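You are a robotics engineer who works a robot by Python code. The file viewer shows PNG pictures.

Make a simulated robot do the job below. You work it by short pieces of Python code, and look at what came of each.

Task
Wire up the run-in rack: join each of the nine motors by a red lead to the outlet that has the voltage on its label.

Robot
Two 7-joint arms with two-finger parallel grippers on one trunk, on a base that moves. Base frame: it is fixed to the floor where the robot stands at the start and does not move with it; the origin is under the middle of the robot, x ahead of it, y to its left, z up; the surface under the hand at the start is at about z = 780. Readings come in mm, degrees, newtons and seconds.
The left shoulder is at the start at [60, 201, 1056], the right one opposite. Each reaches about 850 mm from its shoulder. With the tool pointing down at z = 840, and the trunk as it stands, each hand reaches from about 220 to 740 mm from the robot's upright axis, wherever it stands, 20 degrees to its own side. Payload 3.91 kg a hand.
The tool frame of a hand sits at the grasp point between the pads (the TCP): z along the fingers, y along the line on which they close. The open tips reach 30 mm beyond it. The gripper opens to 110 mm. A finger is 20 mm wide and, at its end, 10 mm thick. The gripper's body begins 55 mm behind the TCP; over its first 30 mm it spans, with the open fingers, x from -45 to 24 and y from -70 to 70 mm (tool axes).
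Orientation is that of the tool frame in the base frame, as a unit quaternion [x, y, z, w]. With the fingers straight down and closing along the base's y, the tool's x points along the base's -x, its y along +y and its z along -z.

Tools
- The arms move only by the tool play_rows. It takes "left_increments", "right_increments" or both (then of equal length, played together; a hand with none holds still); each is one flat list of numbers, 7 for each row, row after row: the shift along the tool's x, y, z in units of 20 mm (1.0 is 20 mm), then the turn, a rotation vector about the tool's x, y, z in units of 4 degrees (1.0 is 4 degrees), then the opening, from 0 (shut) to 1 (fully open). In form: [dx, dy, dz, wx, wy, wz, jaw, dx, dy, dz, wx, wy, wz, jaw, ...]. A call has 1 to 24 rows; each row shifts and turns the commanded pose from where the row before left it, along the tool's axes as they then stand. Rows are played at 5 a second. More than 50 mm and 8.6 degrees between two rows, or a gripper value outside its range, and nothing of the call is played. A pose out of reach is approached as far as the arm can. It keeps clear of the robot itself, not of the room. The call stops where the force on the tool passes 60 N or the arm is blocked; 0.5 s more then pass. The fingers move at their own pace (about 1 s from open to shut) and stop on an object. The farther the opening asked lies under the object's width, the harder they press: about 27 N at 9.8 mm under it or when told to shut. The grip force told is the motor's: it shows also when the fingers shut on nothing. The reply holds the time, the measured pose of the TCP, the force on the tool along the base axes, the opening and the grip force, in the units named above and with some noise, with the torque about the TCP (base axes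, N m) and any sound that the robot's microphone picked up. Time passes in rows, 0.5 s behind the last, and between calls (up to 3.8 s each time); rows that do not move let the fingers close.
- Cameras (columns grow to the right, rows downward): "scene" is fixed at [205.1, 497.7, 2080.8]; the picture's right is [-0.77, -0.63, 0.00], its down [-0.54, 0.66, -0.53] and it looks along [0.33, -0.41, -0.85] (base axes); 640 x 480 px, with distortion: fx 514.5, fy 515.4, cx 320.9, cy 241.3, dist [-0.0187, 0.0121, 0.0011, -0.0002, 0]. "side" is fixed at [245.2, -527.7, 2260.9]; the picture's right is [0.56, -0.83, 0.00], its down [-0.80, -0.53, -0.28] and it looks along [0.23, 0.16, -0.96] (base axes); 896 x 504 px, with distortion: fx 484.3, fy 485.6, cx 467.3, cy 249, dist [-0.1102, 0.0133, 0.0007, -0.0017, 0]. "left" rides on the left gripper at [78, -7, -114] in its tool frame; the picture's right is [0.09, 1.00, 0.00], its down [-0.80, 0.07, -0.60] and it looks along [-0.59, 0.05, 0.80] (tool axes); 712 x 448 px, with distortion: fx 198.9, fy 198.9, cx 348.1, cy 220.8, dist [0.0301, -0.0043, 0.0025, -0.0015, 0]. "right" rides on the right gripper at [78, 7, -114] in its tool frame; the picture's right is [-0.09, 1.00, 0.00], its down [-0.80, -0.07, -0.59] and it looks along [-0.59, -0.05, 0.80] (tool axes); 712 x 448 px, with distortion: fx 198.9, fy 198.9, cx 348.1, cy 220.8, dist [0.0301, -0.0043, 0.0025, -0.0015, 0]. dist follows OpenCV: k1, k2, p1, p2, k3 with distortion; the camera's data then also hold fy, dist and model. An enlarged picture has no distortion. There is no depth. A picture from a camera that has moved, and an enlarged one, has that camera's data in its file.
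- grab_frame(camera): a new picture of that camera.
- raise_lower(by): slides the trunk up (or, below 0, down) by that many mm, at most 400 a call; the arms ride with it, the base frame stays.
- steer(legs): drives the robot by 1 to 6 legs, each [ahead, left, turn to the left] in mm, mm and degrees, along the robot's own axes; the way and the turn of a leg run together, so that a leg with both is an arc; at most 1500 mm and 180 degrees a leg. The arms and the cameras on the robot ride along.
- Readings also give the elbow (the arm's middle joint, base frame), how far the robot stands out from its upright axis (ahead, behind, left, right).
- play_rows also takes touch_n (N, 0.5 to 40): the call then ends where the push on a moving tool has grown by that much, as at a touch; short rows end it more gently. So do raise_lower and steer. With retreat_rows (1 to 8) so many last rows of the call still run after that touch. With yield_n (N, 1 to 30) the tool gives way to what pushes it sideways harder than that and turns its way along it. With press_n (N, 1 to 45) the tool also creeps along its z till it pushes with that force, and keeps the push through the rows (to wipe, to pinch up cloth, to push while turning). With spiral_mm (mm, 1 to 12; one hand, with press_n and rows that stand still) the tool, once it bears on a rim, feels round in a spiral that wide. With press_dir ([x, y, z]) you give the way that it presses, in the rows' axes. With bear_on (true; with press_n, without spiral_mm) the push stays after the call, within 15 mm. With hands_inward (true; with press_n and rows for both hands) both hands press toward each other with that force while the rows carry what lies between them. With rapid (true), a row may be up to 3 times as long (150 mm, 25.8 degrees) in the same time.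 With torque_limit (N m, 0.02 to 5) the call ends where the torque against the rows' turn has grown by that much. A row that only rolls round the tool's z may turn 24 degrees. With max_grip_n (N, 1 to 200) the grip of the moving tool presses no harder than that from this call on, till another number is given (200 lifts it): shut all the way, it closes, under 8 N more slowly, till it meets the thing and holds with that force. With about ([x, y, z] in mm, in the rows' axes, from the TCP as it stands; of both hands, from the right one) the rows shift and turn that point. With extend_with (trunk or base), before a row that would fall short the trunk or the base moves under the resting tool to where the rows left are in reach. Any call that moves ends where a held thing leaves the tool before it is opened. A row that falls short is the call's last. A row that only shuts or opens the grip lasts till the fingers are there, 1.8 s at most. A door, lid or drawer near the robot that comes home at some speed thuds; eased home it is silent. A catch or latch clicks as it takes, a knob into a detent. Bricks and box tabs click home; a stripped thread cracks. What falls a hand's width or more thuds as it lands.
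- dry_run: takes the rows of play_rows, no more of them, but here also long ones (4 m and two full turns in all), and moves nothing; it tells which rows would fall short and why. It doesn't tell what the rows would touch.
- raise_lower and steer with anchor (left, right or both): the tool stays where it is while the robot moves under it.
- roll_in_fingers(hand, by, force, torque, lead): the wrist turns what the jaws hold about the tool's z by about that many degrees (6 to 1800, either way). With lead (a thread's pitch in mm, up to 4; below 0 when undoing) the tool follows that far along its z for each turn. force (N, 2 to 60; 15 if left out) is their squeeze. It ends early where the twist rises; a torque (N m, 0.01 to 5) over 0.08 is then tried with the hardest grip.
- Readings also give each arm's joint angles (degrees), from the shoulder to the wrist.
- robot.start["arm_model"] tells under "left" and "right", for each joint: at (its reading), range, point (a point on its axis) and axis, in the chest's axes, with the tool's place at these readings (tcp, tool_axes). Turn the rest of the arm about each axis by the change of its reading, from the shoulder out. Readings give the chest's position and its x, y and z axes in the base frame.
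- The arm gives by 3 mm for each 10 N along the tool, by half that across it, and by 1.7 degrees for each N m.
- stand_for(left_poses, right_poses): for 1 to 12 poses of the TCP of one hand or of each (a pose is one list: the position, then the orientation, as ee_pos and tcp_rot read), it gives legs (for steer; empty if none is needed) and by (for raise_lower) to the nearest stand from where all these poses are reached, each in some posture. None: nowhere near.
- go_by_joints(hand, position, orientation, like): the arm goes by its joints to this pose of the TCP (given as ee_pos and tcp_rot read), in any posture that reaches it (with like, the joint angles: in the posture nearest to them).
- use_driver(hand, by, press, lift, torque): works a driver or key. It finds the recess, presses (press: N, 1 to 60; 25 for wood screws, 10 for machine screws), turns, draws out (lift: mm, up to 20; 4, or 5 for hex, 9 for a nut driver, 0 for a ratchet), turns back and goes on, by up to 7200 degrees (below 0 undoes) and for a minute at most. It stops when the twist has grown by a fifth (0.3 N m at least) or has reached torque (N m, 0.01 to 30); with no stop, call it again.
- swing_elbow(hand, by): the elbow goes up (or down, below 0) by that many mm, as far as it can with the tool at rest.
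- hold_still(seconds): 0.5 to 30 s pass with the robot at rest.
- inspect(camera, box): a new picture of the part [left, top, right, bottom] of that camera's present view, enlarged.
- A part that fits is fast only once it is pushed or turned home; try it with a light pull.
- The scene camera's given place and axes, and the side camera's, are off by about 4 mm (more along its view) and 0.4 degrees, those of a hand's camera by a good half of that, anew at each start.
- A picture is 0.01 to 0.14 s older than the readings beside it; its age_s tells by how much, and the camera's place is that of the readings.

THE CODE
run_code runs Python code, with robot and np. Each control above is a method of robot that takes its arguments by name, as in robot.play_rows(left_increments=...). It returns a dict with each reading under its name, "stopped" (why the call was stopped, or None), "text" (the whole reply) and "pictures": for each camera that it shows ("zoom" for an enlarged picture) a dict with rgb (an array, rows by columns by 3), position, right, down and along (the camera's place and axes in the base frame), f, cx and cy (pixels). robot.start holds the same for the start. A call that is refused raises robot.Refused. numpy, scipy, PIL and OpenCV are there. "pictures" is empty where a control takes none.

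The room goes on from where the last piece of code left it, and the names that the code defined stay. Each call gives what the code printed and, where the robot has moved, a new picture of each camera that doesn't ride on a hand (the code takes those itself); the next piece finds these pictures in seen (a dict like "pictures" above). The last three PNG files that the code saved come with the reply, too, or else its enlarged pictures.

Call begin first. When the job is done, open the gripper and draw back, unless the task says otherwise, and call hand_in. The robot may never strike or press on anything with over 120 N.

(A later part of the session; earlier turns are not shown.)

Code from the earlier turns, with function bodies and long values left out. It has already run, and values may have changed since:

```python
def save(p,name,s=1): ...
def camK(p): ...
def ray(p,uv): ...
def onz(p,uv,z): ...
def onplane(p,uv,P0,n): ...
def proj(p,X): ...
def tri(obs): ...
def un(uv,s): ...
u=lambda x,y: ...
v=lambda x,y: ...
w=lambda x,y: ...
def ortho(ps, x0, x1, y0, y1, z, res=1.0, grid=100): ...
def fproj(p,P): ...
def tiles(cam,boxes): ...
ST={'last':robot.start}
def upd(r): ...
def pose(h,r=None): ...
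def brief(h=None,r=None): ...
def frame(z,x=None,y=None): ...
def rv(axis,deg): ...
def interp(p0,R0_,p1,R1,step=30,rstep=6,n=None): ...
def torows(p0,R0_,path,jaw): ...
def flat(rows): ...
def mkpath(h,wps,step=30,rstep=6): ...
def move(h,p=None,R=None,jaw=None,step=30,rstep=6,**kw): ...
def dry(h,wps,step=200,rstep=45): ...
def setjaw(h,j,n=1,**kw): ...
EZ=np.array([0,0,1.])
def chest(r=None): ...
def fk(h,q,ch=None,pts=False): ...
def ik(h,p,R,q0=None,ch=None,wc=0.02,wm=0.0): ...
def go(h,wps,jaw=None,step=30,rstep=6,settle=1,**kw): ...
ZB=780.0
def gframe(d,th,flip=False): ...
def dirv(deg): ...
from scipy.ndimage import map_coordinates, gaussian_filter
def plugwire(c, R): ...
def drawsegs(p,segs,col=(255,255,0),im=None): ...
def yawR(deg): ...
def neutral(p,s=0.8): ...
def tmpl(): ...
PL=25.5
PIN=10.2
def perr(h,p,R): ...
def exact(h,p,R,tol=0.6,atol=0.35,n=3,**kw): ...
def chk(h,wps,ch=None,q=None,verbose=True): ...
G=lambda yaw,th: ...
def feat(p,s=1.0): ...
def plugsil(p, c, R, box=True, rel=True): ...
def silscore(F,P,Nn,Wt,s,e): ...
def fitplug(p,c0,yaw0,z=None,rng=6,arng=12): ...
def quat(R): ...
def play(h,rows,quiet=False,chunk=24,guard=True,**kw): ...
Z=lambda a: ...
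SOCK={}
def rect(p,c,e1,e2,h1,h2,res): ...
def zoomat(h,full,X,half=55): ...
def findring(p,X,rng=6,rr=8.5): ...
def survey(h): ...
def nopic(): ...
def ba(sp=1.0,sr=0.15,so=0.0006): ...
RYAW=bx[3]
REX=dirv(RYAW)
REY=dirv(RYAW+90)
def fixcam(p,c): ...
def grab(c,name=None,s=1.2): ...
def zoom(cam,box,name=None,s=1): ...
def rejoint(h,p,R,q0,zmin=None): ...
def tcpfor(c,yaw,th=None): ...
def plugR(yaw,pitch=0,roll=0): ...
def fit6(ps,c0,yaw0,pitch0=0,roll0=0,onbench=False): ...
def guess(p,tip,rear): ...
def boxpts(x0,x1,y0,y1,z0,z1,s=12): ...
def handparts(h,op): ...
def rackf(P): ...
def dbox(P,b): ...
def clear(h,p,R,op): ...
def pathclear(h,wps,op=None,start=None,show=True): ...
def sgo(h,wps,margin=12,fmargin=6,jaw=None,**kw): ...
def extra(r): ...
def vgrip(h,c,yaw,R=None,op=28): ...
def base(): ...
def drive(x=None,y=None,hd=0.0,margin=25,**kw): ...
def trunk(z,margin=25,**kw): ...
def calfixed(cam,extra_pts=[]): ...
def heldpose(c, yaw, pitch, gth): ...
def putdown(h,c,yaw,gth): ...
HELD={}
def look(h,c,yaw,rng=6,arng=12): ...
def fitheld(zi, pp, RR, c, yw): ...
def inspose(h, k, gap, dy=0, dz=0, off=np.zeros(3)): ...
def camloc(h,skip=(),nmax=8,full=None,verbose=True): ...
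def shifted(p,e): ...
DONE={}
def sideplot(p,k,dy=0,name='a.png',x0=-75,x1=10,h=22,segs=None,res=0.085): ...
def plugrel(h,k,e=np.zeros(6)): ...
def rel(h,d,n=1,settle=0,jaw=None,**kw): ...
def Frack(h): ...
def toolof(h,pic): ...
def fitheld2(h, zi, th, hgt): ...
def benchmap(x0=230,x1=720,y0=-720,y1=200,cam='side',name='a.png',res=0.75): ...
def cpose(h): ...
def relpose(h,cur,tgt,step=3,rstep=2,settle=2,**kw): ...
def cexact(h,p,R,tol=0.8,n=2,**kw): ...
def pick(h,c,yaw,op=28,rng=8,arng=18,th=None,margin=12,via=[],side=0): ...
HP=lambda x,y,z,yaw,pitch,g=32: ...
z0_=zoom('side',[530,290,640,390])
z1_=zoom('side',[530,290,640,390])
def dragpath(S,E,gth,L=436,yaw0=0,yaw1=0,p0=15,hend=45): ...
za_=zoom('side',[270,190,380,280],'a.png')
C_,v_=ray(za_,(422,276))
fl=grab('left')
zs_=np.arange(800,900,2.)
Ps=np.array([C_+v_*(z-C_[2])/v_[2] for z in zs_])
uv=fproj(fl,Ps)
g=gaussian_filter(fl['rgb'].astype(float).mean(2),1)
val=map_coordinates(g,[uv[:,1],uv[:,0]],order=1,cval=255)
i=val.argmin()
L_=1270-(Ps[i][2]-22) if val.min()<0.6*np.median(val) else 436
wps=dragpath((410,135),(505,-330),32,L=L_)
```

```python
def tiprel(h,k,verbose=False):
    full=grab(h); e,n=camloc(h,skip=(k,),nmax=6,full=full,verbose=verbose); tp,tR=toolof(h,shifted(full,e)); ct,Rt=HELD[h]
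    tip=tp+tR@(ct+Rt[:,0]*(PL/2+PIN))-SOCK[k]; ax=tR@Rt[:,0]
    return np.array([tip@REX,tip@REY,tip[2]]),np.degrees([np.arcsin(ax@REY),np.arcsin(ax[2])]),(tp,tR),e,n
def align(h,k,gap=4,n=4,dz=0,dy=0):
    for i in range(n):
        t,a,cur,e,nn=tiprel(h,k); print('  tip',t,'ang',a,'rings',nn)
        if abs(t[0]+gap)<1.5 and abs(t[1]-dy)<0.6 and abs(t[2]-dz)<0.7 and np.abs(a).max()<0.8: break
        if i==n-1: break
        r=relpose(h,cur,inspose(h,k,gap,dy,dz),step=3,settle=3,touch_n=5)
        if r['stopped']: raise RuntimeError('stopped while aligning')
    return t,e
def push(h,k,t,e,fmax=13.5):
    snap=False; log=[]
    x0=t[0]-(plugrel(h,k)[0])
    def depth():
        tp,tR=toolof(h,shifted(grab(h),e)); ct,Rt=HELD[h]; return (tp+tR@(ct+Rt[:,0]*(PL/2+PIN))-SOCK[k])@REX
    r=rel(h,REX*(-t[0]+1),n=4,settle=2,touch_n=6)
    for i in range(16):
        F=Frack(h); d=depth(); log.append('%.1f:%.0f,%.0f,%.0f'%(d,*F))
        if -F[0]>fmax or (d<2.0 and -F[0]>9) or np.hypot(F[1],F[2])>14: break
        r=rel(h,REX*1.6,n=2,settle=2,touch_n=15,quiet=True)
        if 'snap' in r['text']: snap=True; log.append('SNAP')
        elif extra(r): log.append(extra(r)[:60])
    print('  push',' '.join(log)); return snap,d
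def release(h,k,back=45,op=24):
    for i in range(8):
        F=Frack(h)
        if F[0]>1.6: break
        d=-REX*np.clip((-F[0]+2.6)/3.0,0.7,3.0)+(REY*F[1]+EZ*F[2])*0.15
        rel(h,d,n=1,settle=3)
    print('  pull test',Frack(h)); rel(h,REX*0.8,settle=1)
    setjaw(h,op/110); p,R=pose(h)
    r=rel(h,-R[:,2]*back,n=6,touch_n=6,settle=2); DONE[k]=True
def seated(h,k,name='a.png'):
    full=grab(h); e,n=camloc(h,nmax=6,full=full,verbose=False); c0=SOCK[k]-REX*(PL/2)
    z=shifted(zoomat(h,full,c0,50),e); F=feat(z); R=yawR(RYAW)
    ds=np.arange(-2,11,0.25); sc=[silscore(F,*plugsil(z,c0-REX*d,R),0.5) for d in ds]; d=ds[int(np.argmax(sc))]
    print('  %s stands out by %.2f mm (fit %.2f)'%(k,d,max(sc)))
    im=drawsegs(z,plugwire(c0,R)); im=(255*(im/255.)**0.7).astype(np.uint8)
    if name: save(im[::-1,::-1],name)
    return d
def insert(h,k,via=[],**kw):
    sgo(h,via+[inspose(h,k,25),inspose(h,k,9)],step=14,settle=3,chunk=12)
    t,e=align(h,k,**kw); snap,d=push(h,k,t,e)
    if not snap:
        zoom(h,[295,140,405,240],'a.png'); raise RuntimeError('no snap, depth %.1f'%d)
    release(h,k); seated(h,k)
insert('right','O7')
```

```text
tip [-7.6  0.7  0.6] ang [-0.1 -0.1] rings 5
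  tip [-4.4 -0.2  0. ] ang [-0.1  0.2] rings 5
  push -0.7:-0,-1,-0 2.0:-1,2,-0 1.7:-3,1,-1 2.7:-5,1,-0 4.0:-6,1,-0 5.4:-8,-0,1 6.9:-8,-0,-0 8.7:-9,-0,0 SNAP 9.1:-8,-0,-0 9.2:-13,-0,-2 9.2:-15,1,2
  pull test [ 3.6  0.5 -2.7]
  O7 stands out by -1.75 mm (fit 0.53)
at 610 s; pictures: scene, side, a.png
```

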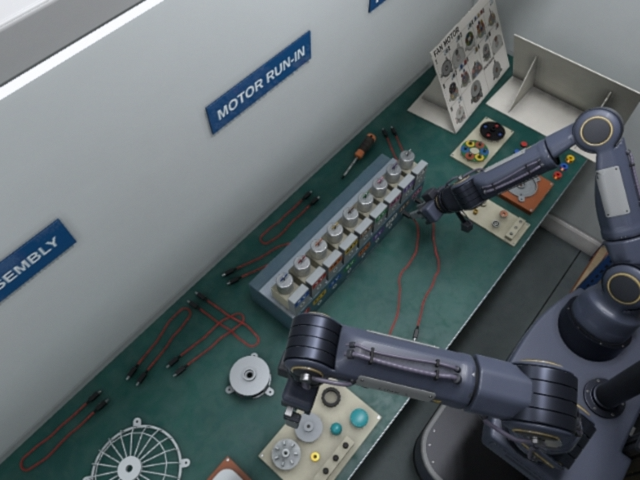

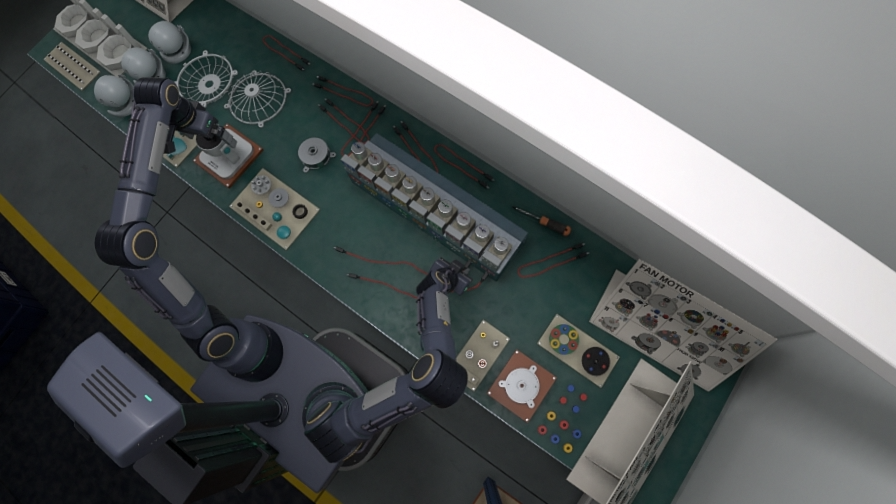

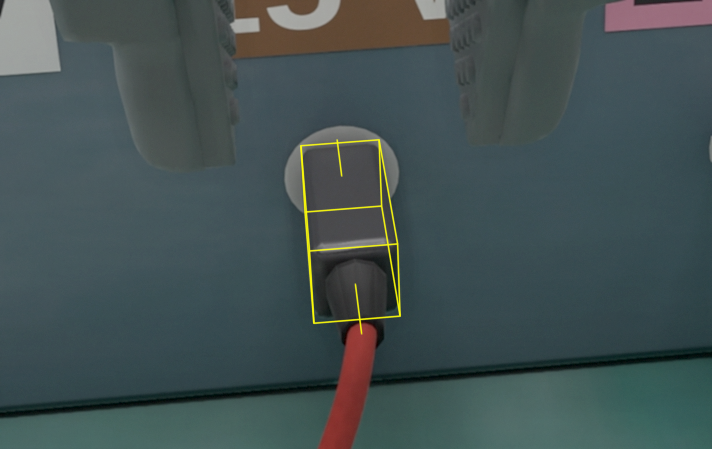

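```python
sd=grab('side'); print([onz(sd,uv,930)-np.r_[base()[:2],0] for uv in [(378,415),(362,380),(330,365)]])
sgo('right',[([480,-380,1000],G(0,20)),([460,-480,1060],G(-20,20))],chunk=12)
drive(x=50,y=-240)
zs_=zoom('side',[540,225,610,275]); print(guess(zs_,*[fproj(zs_,np.array(p))[0] for p in ([805,-620,786],[770,-595,786])]))
ca=fitplug(zs_,(788,-607),-38,rng=12); cb=fitplug(zs_,(806,-578),-38,rng=12); print(ca,cb)
c,yw=pick('right',ca[0],ca[1],rng=6,arng=6,via=[([680,-560,1000],G(-35,30))])
```

```text
[array([ 129.6, -243.9,  930. ]), array([ 178.3, -155.1,  930. ]), array([160.6, -59.6, 930. ])]
base [31.7, -222.7, -0.1] stops so far: 2, the hardest at 96 N | stopped in leg 1: the robot was blocked (the scanner: something stands in the base's way); the commanded pose is now the measured one
Traceback (most recent call last):
  File "code66", line 3, in <module>
    drive(x=50,y=-240)
    ~~~~~^^^^^^^^^^^^^
  File "code49", line 10, in drive
    if r['stopped']: raise RuntimeError(r['stopped'])
                     ^^^^^^^^^^^^^^^^^^^^^^^^^^^^^^^^
RuntimeError: stopped in leg 1: the robot was blocked (the scanner: something stands in the base's way); the commanded pose is now the measured one
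at 618 s; pictures: scene, side
```

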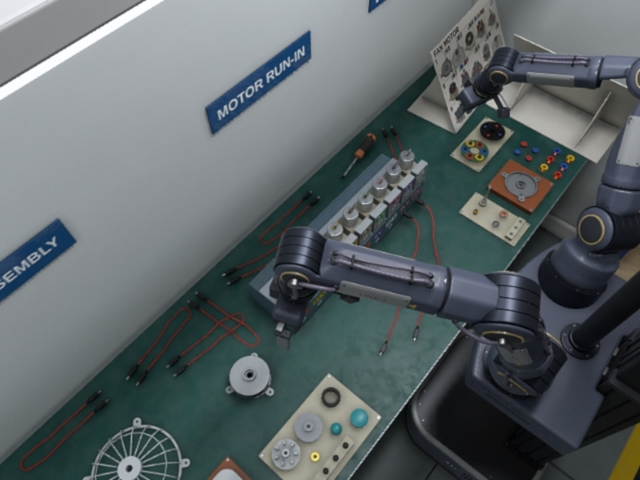

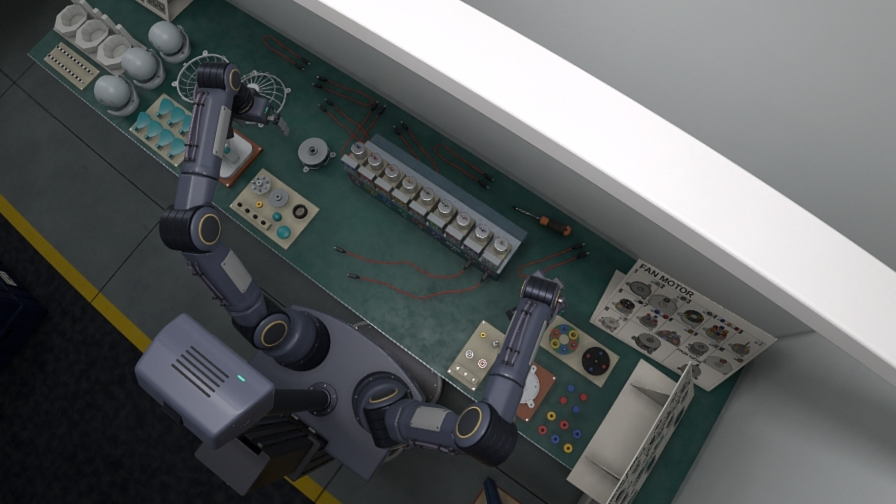

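```python
def extra(r):
    keep=[l for l in r['text'].split('\n') if not any(l.startswith(k) for k in ('time:','left_','right_','trunk travel','robot x','stands out','chest ','right joints allow','left joints allow','stops so far: 2, the hardest at 96'))]
    return ' | '.join(k for k in keep if k.strip())
zs_=zoom('side',[540,225,610,275])
ca=fitplug(zs_,(788,-607),-38,rng=12); cb=fitplug(zs_,(806,-578),-38,rng=12); print(ca,cb)
c,yw=pick('right',ca[0],ca[1],rng=6,arng=6,via=[([680,-560,1000],G(-35,30))])
```

```text
(array([ 792.9, -611.3,  785.8]), np.float64(-35.00163497167578), np.float64(0.722770825575787)) (array([ 811.4, -585.2,  785.8]), np.float64(-35.15821226480108), np.float64(0.6933353259030718))
plug [ 793.9 -610.7  785.8] -34.9 0.62
again [ 794.3 -611.6  785.8] -34.4 0.61
  > stopped in row 7 (right hand): the force on the tool changed by as much as was asked; the commanded pose now lies on the row's line, as far along as the tool got
touch tcp z 811.6 [ 0.3 -0.2 -0.5]
right t=630 p [ 780.6 -603.4  830. ] z [ 0.436 -0.297 -0.85 ] x [-0.702  0.478 -0.527] F [-0.3 -0.2 -0.2] open 10.9 grip 26.9 q [ 19  75  20  39 -69  44  52] stop: None
z at grip 811.6 held [-0.9 -0.1 30.3] fit 0.59 [ 1.8 -0.1]
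at 630 s; pictures: scene, side, a.png
```

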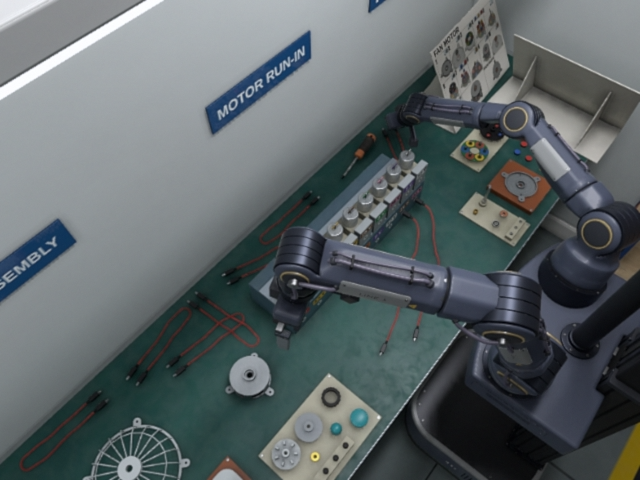

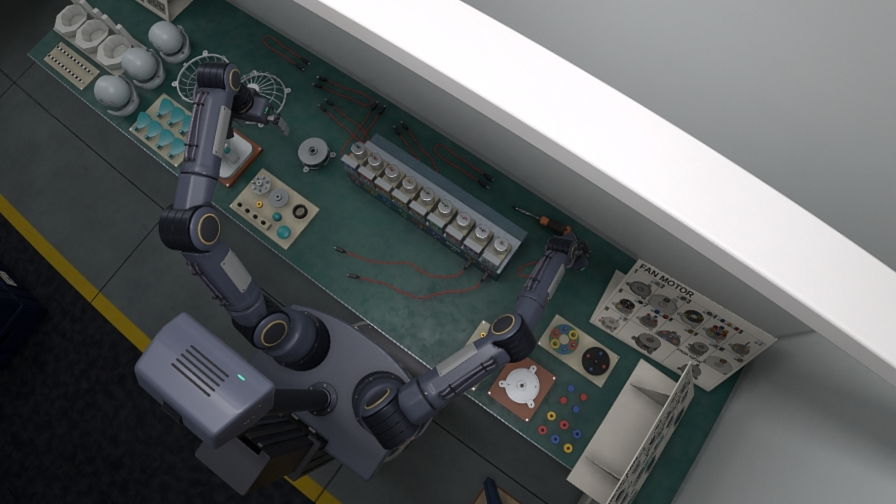

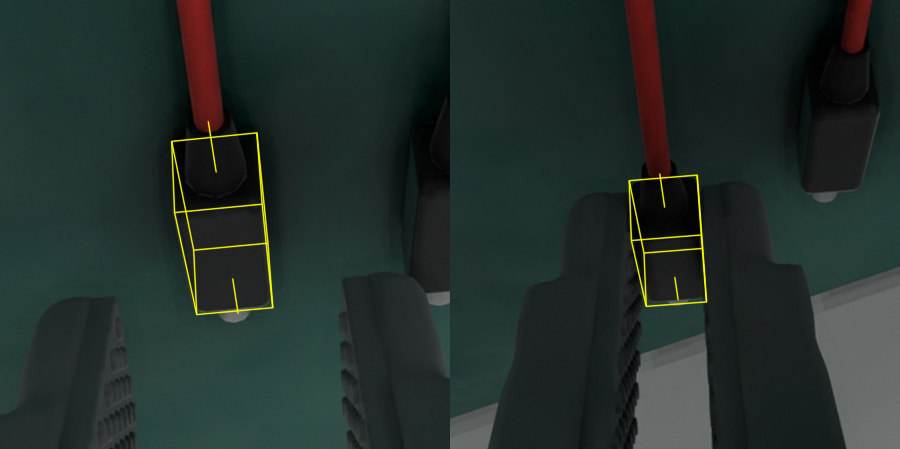

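```python
wps=[HP(785,-607,900,-33,0),HP(765,-600,1050,-25,10),HP(755,-595,1200,-15,25),HP(745,-590,1325,-10,30),HP(615,-575,1325,0,20)]
chk('right',wps); sgo('right',wps,step=16,rstep=4,chunk=12)
sgo('left',[([520,180,1260],G(20,5))])
drive(x=-70); sgo('left',[([400,250,1260],G(20,5))]); drive(y=-20); brief()
sgo('right',[HP(510,-300,1300,0,12),HP(500,-50,1285,0,12),HP(485,190,1270,0,15)],step=16,chunk=8,settle=8); brief('right')
za_=zoom('side',[250,130,400,260],'a.png')
```

```text
margin 40 at 0/14 [ 18.  70.  21.  42. -68.  47.  51.] end [ 41.   9.  49.  68. -28.  55.  -1.]
base [-68.1, -216.7, -0.4] 
base [-67.4, -25.2, 0.2] 
left t=648 p [ 397.9  447.9 1260.1] z [ 0.085  0.025 -0.996] x [-0.934 -0.346 -0.088] F [-0.3 -1.  -1. ] open 110.0 grip 0.2 q [  3  23 -28  41  -6 103 -10] stop: None
right t=648 p [ 485.5 -376.3 1344.9] z [ 0.789  0.    -0.614] x [-0.614  0.    -0.789] F [ 0.1 -0.1 -0.7] open 10.9 grip 27.0 q [ 44   8  51  69 -26  54  -1] stop: None
right t=660 p [ 465.9  189.3 1292. ] z [ 0.733 -0.006 -0.68 ] x [-0.68  -0.001 -0.733] F [ 0.2  0.4 -0.4] open 10.9 grip 27.2 q [-50  63  37  26 -82  89  54] stop: None
at 660 s; pictures: scene, side, a.png
```

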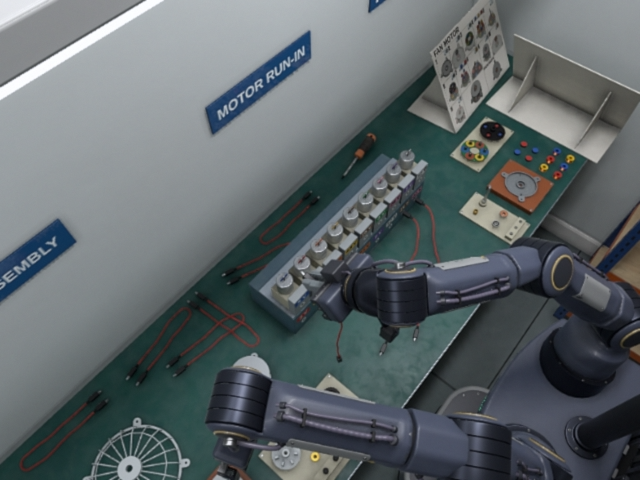

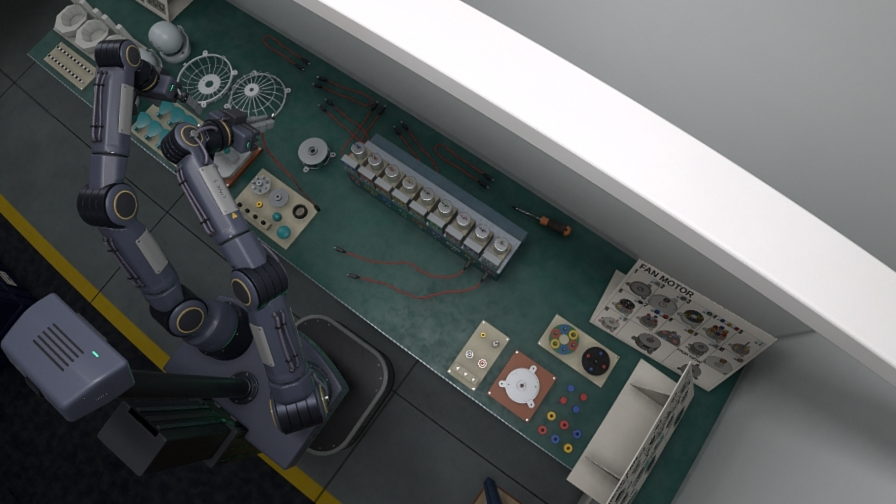

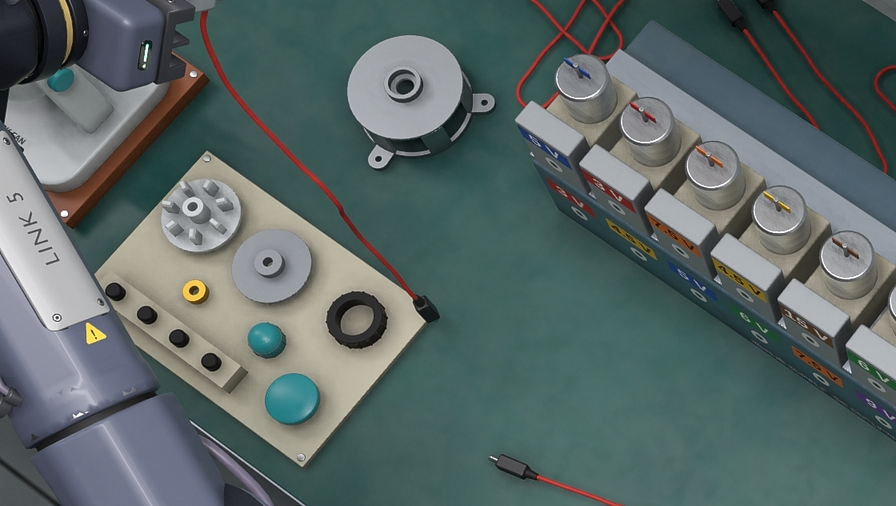

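```python
sc_=grab('scene'); T_,err=tri([(za_,(427,309)),(sc_,(339,358))]); L_=1270-(T_[2]-22); print(T_,err,L_); assert 415<L_<470
wps=dragpath((490,195),(508,-266),32,L=L_)
sgo('right',wps,step=14,chunk=12); brief('right')
insert('right','O6')
sgo('right',[([470,-280,1000],G(0,20)),([420,-400,1080],G(0,5))],chunk=12)
benchmap(y0=-500,y1=250,name='b.png');
```

```text
[437.7 152.3 856.5] [0.3 0.3] 435.4530429791788
right t=677 p [ 495.2 -263.2  848.2] z [ 0.538  0.006 -0.843] x [-0.843 -0.    -0.538] F [-0.2  0.6  0. ] open 10.9 grip 27.2 q [  26   50   24  104 -112   27   84] stop: None
  tip [-9.8  0.4  1.1] ang [-0.  -0.6] rings 5
  tip [-4.1 -1.1 -1.2] ang [-0.1 -0.1] rings 5
  tip [-4.4  0.4  0.5] ang [-0.1  0.2] rings 5
  push 1.4:-0,-2,-0 3.5:-3,-0,-0 4.4:-3,-1,1 4.7:-5,-2,1 6.2:-6,-1,1 5.6:-10,-2,1 9.6:-7,-1,1 SNAP 9.8:-7,-1,1 11.1:-11,-2,0 11.1:-14,-1,1
  pull test [ 2.4 -0.8 -1.8]
  O6 stands out by -1.50 mm (fit 0.52)
at 701 s; pictures: scene, side, a.png, b.png
```

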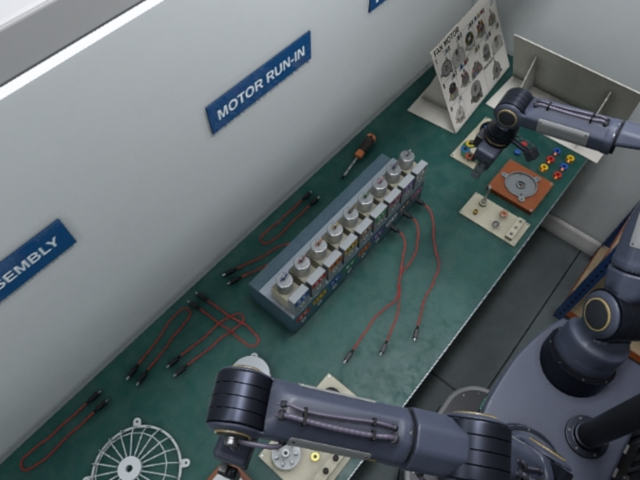

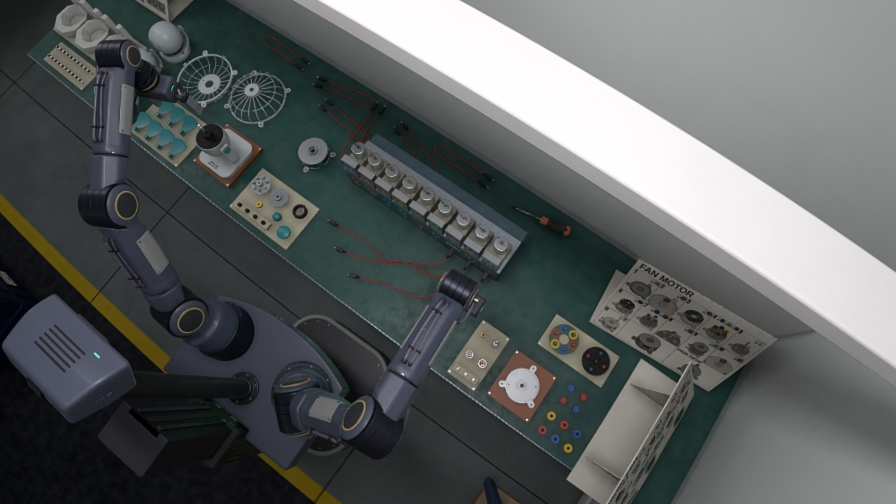

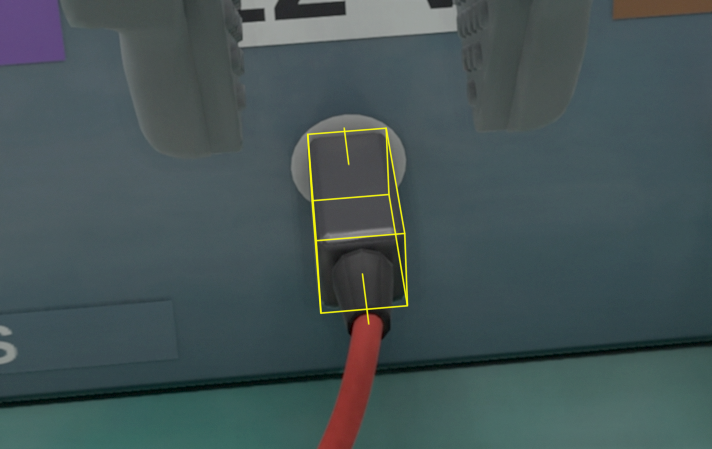

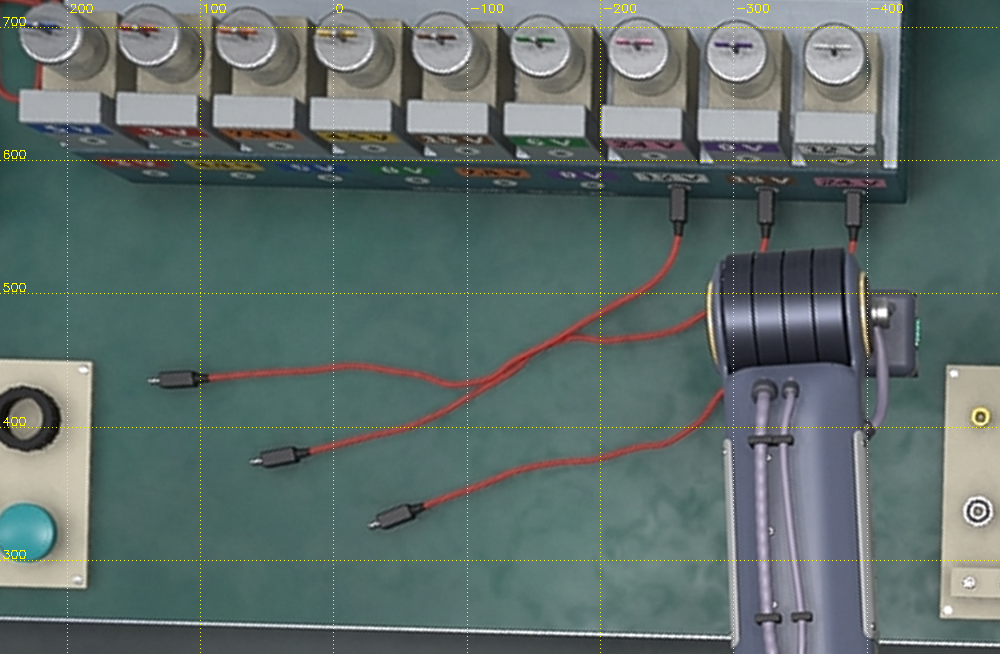

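```python
def findplug(c,yaw,cam='side',rng=12,arng=18):
    f=grab(cam); z=zoomat(cam,f,np.array([c[0],c[1],786.]),45 if cam=='side' else 50); c,yw,s=fitplug(z,c,yaw,rng=rng,arng=arng); print('  %s sees'%cam,c,'%.1f %.2f'%(yw,s)); return c,yw,s
c,yw,s=findplug((435,116),90)
drive(x=-140,y=-25)
c,yw=pick('right',c,yw,rng=4,arng=6,via=[([400,-150,1050],G(40,20)),([430,60,950],G(88,30))])
wps=[HP(432,100,860,85,0),HP(410,-40,960,60,0),HP(390,-200,990,25,0),HP(385,-360,960,0,0),HP(450,-392,925,0,0)]
chk('right',wps); sgo('right',wps,step=16,rstep=4,chunk=12); brief('right')
zoom('scene',[320,160,500,380],'b.png',1.2); grab('right','c.png');
```

```text
side sees [435.2 115.3 785.8] 92.8 0.63
base [-144.0, -26.2, -0.3] 
plug [435.6 115.6 785.8] 93.7 0.65
again [436.2 115.  785.8] 93.8 0.66
  > stopped in row 7 (right hand): the force on the tool changed by as much as was asked; the commanded pose now lies on the row's line, as far along as the tool got
touch tcp z 811.1 [ 1.   0.8 -0.4]
right t=718 p [436.1  99.6 830.7] z [-0.033  0.53  -0.848] x [ 0.055 -0.846 -0.531] F [-0.5 -0.6  0.4] open 10.8 grip 27.1 q [  3  88  53  57 -54  54 -53] stop: None
z at grip 811.2 held [ 0.2 -0.  29.6] fit 0.55 [ 0.6 -0. ]
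margin 40 at 0/12 [  4.  78.  51.  67. -53.  50. -39.] end [ 37.  35.  26.  94. -53.  25.  18.]
right t=729 p [ 437.5 -391.7  950.9] z [ 0.527  0.001 -0.85 ] x [-0.85  -0.004 -0.527] F [-0.6 -0.2 -0.4] open 10.8 grip 27.0 q [ 39  35  29  94 -56  26  19] stop: None
at 729 s; pictures: scene, side, a.png, b.png, c.png
```

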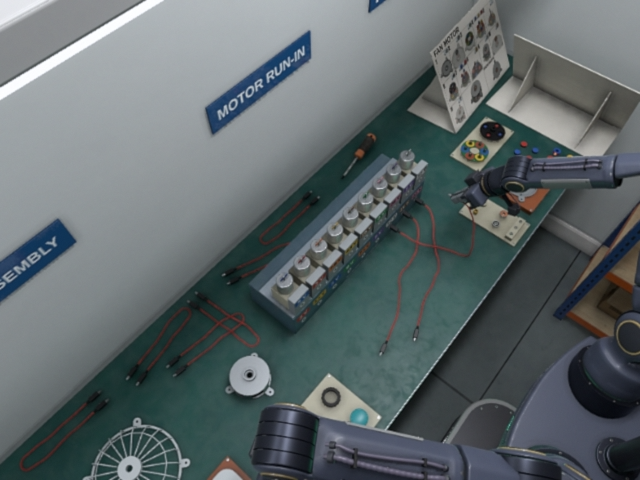

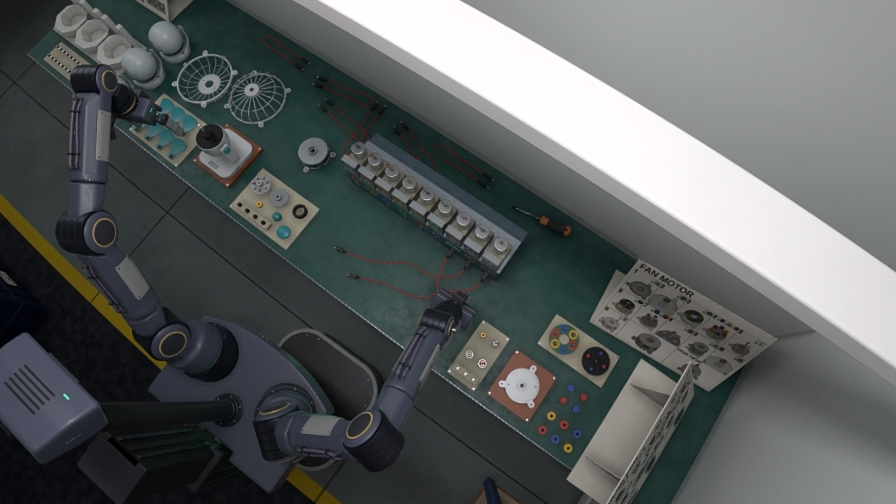

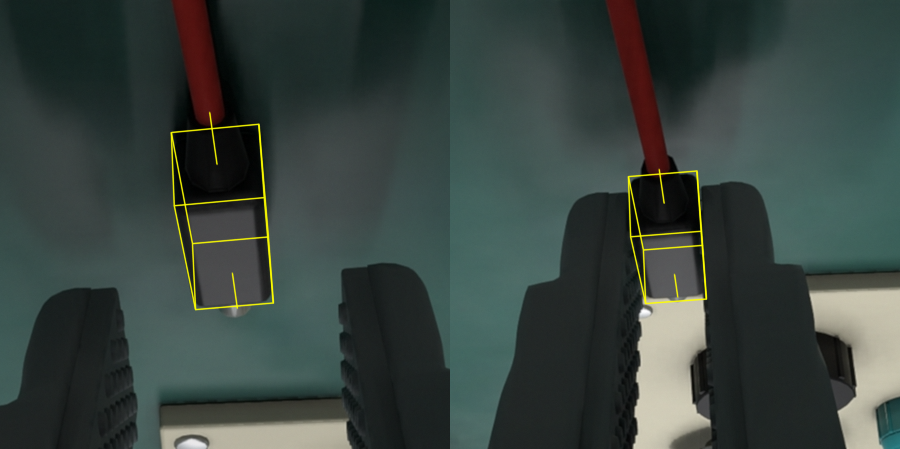

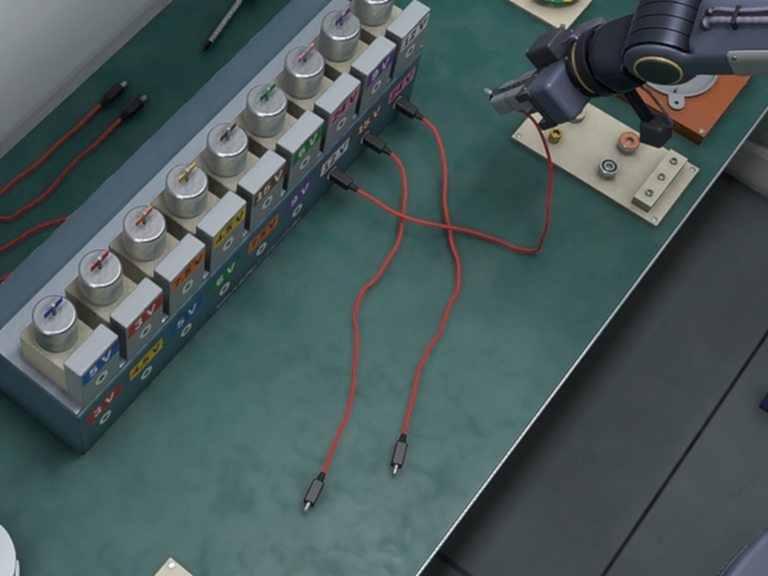

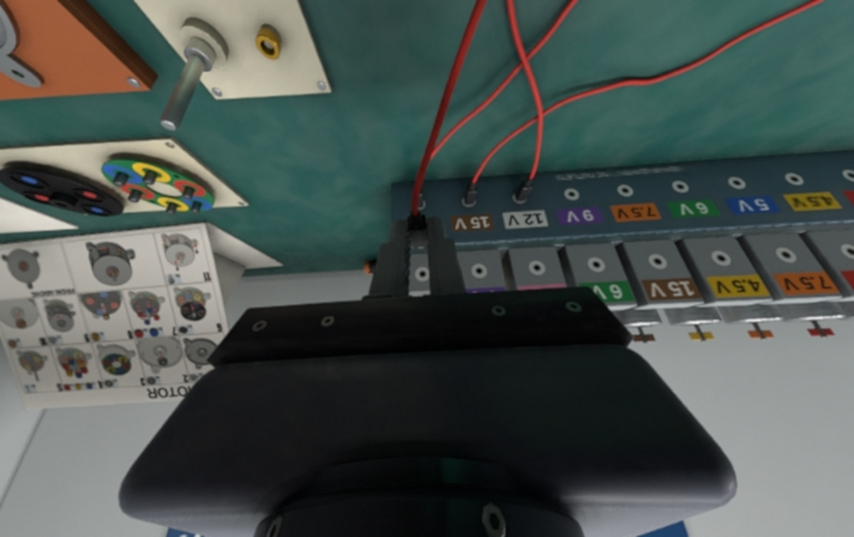

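```python
insert('right','M8')
sgo('right',[([470,-400,1040],G(0,20)),([400,-430,1120],G(0,5))],chunk=12)
zoom('scene',[320,140,500,360],'b.png',1.2);
```

```text
tip [-8.8 -0.1  0.7] ang [0.2 0.2] rings 6
  tip [-3.7  0.4  0.4] ang [-0.4 -0.2] rings 6
  push 1.6:-1,0,1 2.1:-2,-1,-1 3.3:-4,-1,0 4.2:-5,0,1 4.3:-7,1,1 6.5:-10,1,0 7.0:-12,1,1 SNAP 9.6:-9,0,2 9.8:-10,1,-0 9.8:-14,2,2
  pull test [ 2.2 -2.2 -0.5]
  M8 stands out by 0.00 mm (fit 0.56)
at 753 s; pictures: scene, side, a.png, b.png
```

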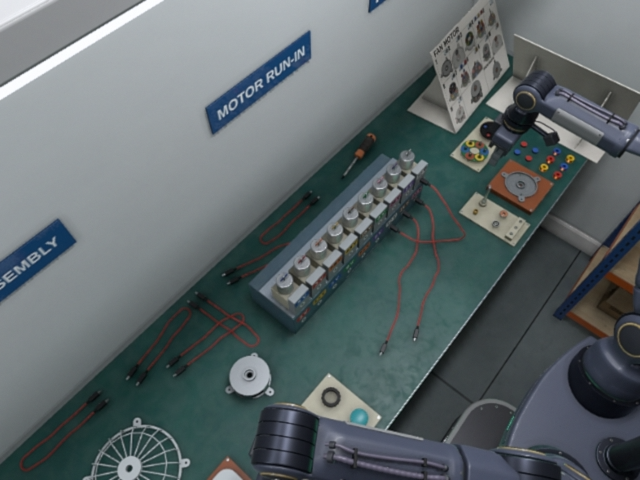

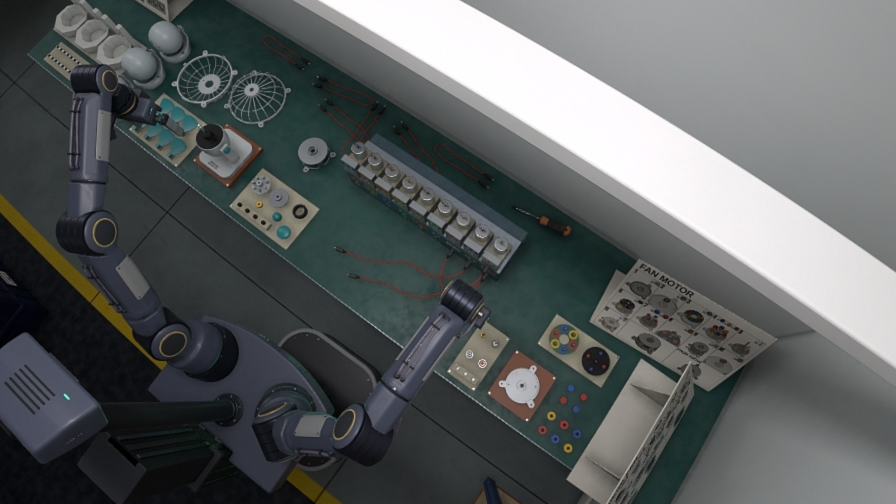

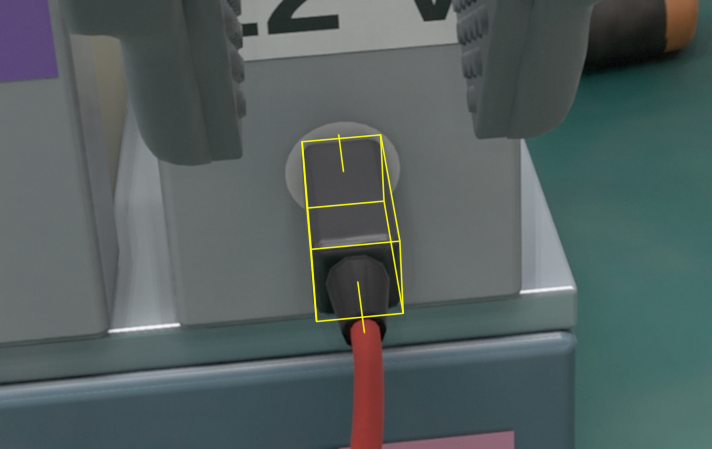

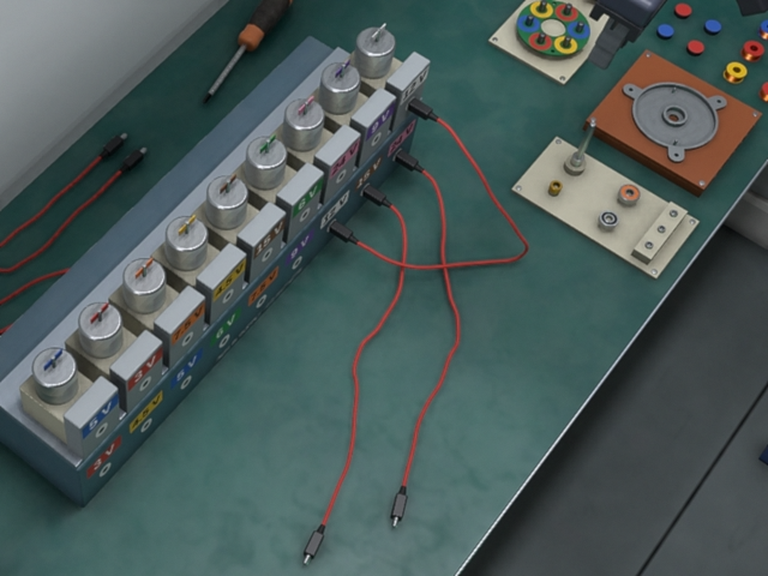

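```python
def push(h,k,t,e,fmax=13.0):
    snap=False; log=[]
    def depth():
        tp,tR=toolof(h,shifted(grab(h),e)); ct,Rt=HELD[h]; return (tp+tR@(ct+Rt[:,0]*(PL/2+PIN))-SOCK[k])@REX
    r=rel(h,REX*(-t[0]+1),n=4,settle=2,touch_n=6)
    for i in range(18):
        F=Frack(h); d=depth(); log.append('%.1f:%.0f,%.0f,%.0f'%(d,*F))
        if -F[0]>(fmax if snap else 20) or (d<2.0 and -F[0]>9) or np.hypot(F[1],F[2])>14: break
        r=rel(h,REX*1.6,n=2,settle=2,touch_n=15,quiet=True)
        if 'snap' in r['text']: snap=True; log.append('SNAP')
        elif extra(r): log.append(extra(r)[:60])
    print('  push',' '.join(log)); return snap,d
zoom('scene',[185,285,270,360],'a.png',1.3)
benchmap(x0=500,x1=930,y0=-300,y1=850,cam='scene',name='b.png',res=0.9)
PLUGS={}
for k,(c0,y0) in {'A1':((863,585),-92),'A2':((831,588),-92),'B1':((837,490),103),'B2':((805,485),103),'C1':((777,408),85),'C2':((745,412),85),'D1':((858,262),-2),'D2':((858,230),-2),'E1':((852,128),70),'E2':((822,140),70),'F1':((852,-220),-92),'F2':((820,-220),-92)}.items():
    print(k,end=''); PLUGS[k]=findplug(c0,y0,'scene',rng=12,arng=12)
```

```text
A1  scene sees [869.8 596.3 785.8] -93.6 0.66
A2  scene sees [837.8 598.6 785.8] -93.6 0.67
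B1  scene sees [843.6 494.5 785.8] 99.2 0.72
B2  scene sees [812.1 489.  785.8] 99.3 0.72
C1  scene sees [780.9 409.2 785.8] 82.2 0.70
C2  scene sees [749.  414.2 785.8] 81.2 0.65
D1  scene sees [856.9 264.3 785.8] 5.2 0.60
D2  scene sees [858.8 232.6 785.8] 3.6 0.62
E1  scene sees [851.4 128.9 785.8] 68.5 0.64
E2  scene sees [821.6 140.  785.8] 68.7 0.68
F1  scene sees [ 851.1 -218.4  785.8] -91.8 0.62
F2  scene sees [ 819.3 -216.8  785.8] -92.1 0.61
at 753 s; pictures: a.png, b.png
```

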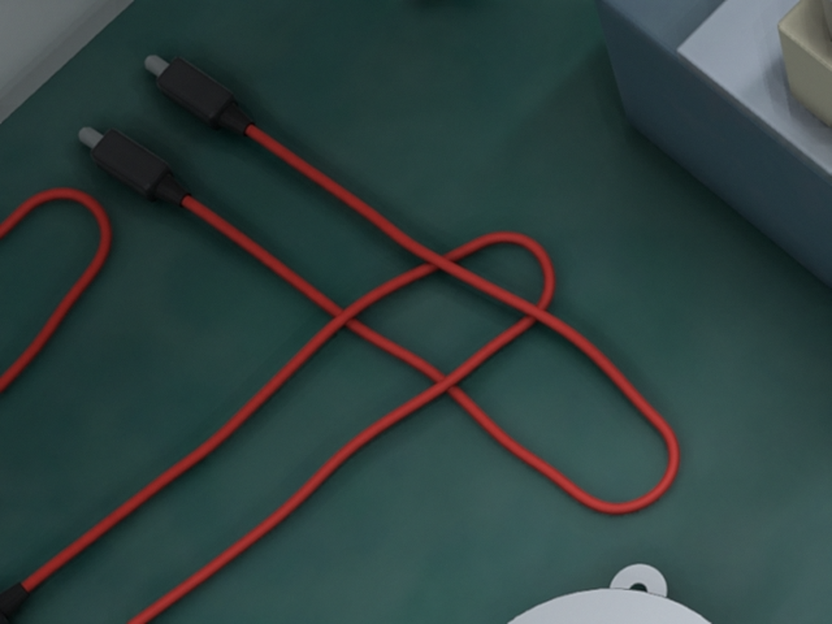

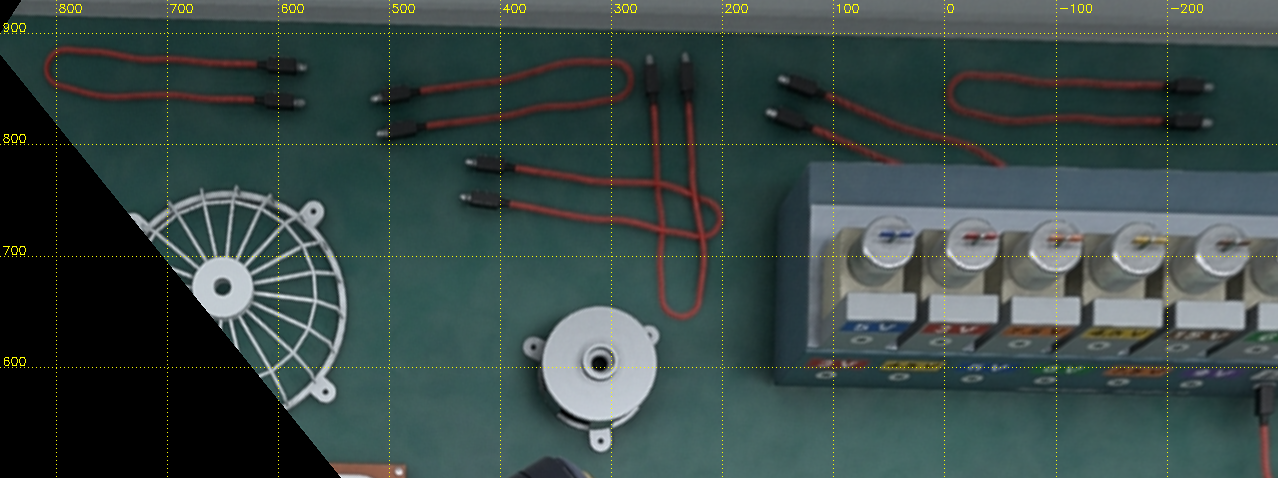

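```python
sd=grab('side'); b=base(); print(b,ST['last']['stands out'])
zb_=zoom('side',[0,230,470,504]); save(ortho(zb_,-700,420,-500,900,250,1.3),'a.png')
zf=zoom('side',[170,100,280,200],'b.png')
print(onz(sd,(5,310),0),onz(sd,(40,300),0),onz(sd,(40,300),600))
sgo('left',[([330,380,1260],G(0,10))]); fl=grab('left','c.png')
try:
    r=robot.stand_for(right_poses=[list(map(float,np.r_[p,quat(R)])) for p,R in [(np.array([819,-217,812.]),G(-92,0))]]); print(r['text'][:400])
except Exception as e: print(e)
```

```text
[-143.9  -26.2   -0.3] [582.0, 287.0, 543.0, 464.0]
[-810.1 1635.6    0. ] [-648.9 1496.8    0. ] [-410.9  958.9  600. ]
legs: [[300.0, 75.0, 0.0], [0.0, 0.0, 30.0]]
by: 0.0
at 755 s; pictures: scene, side, a.png, b.png, c.png
```

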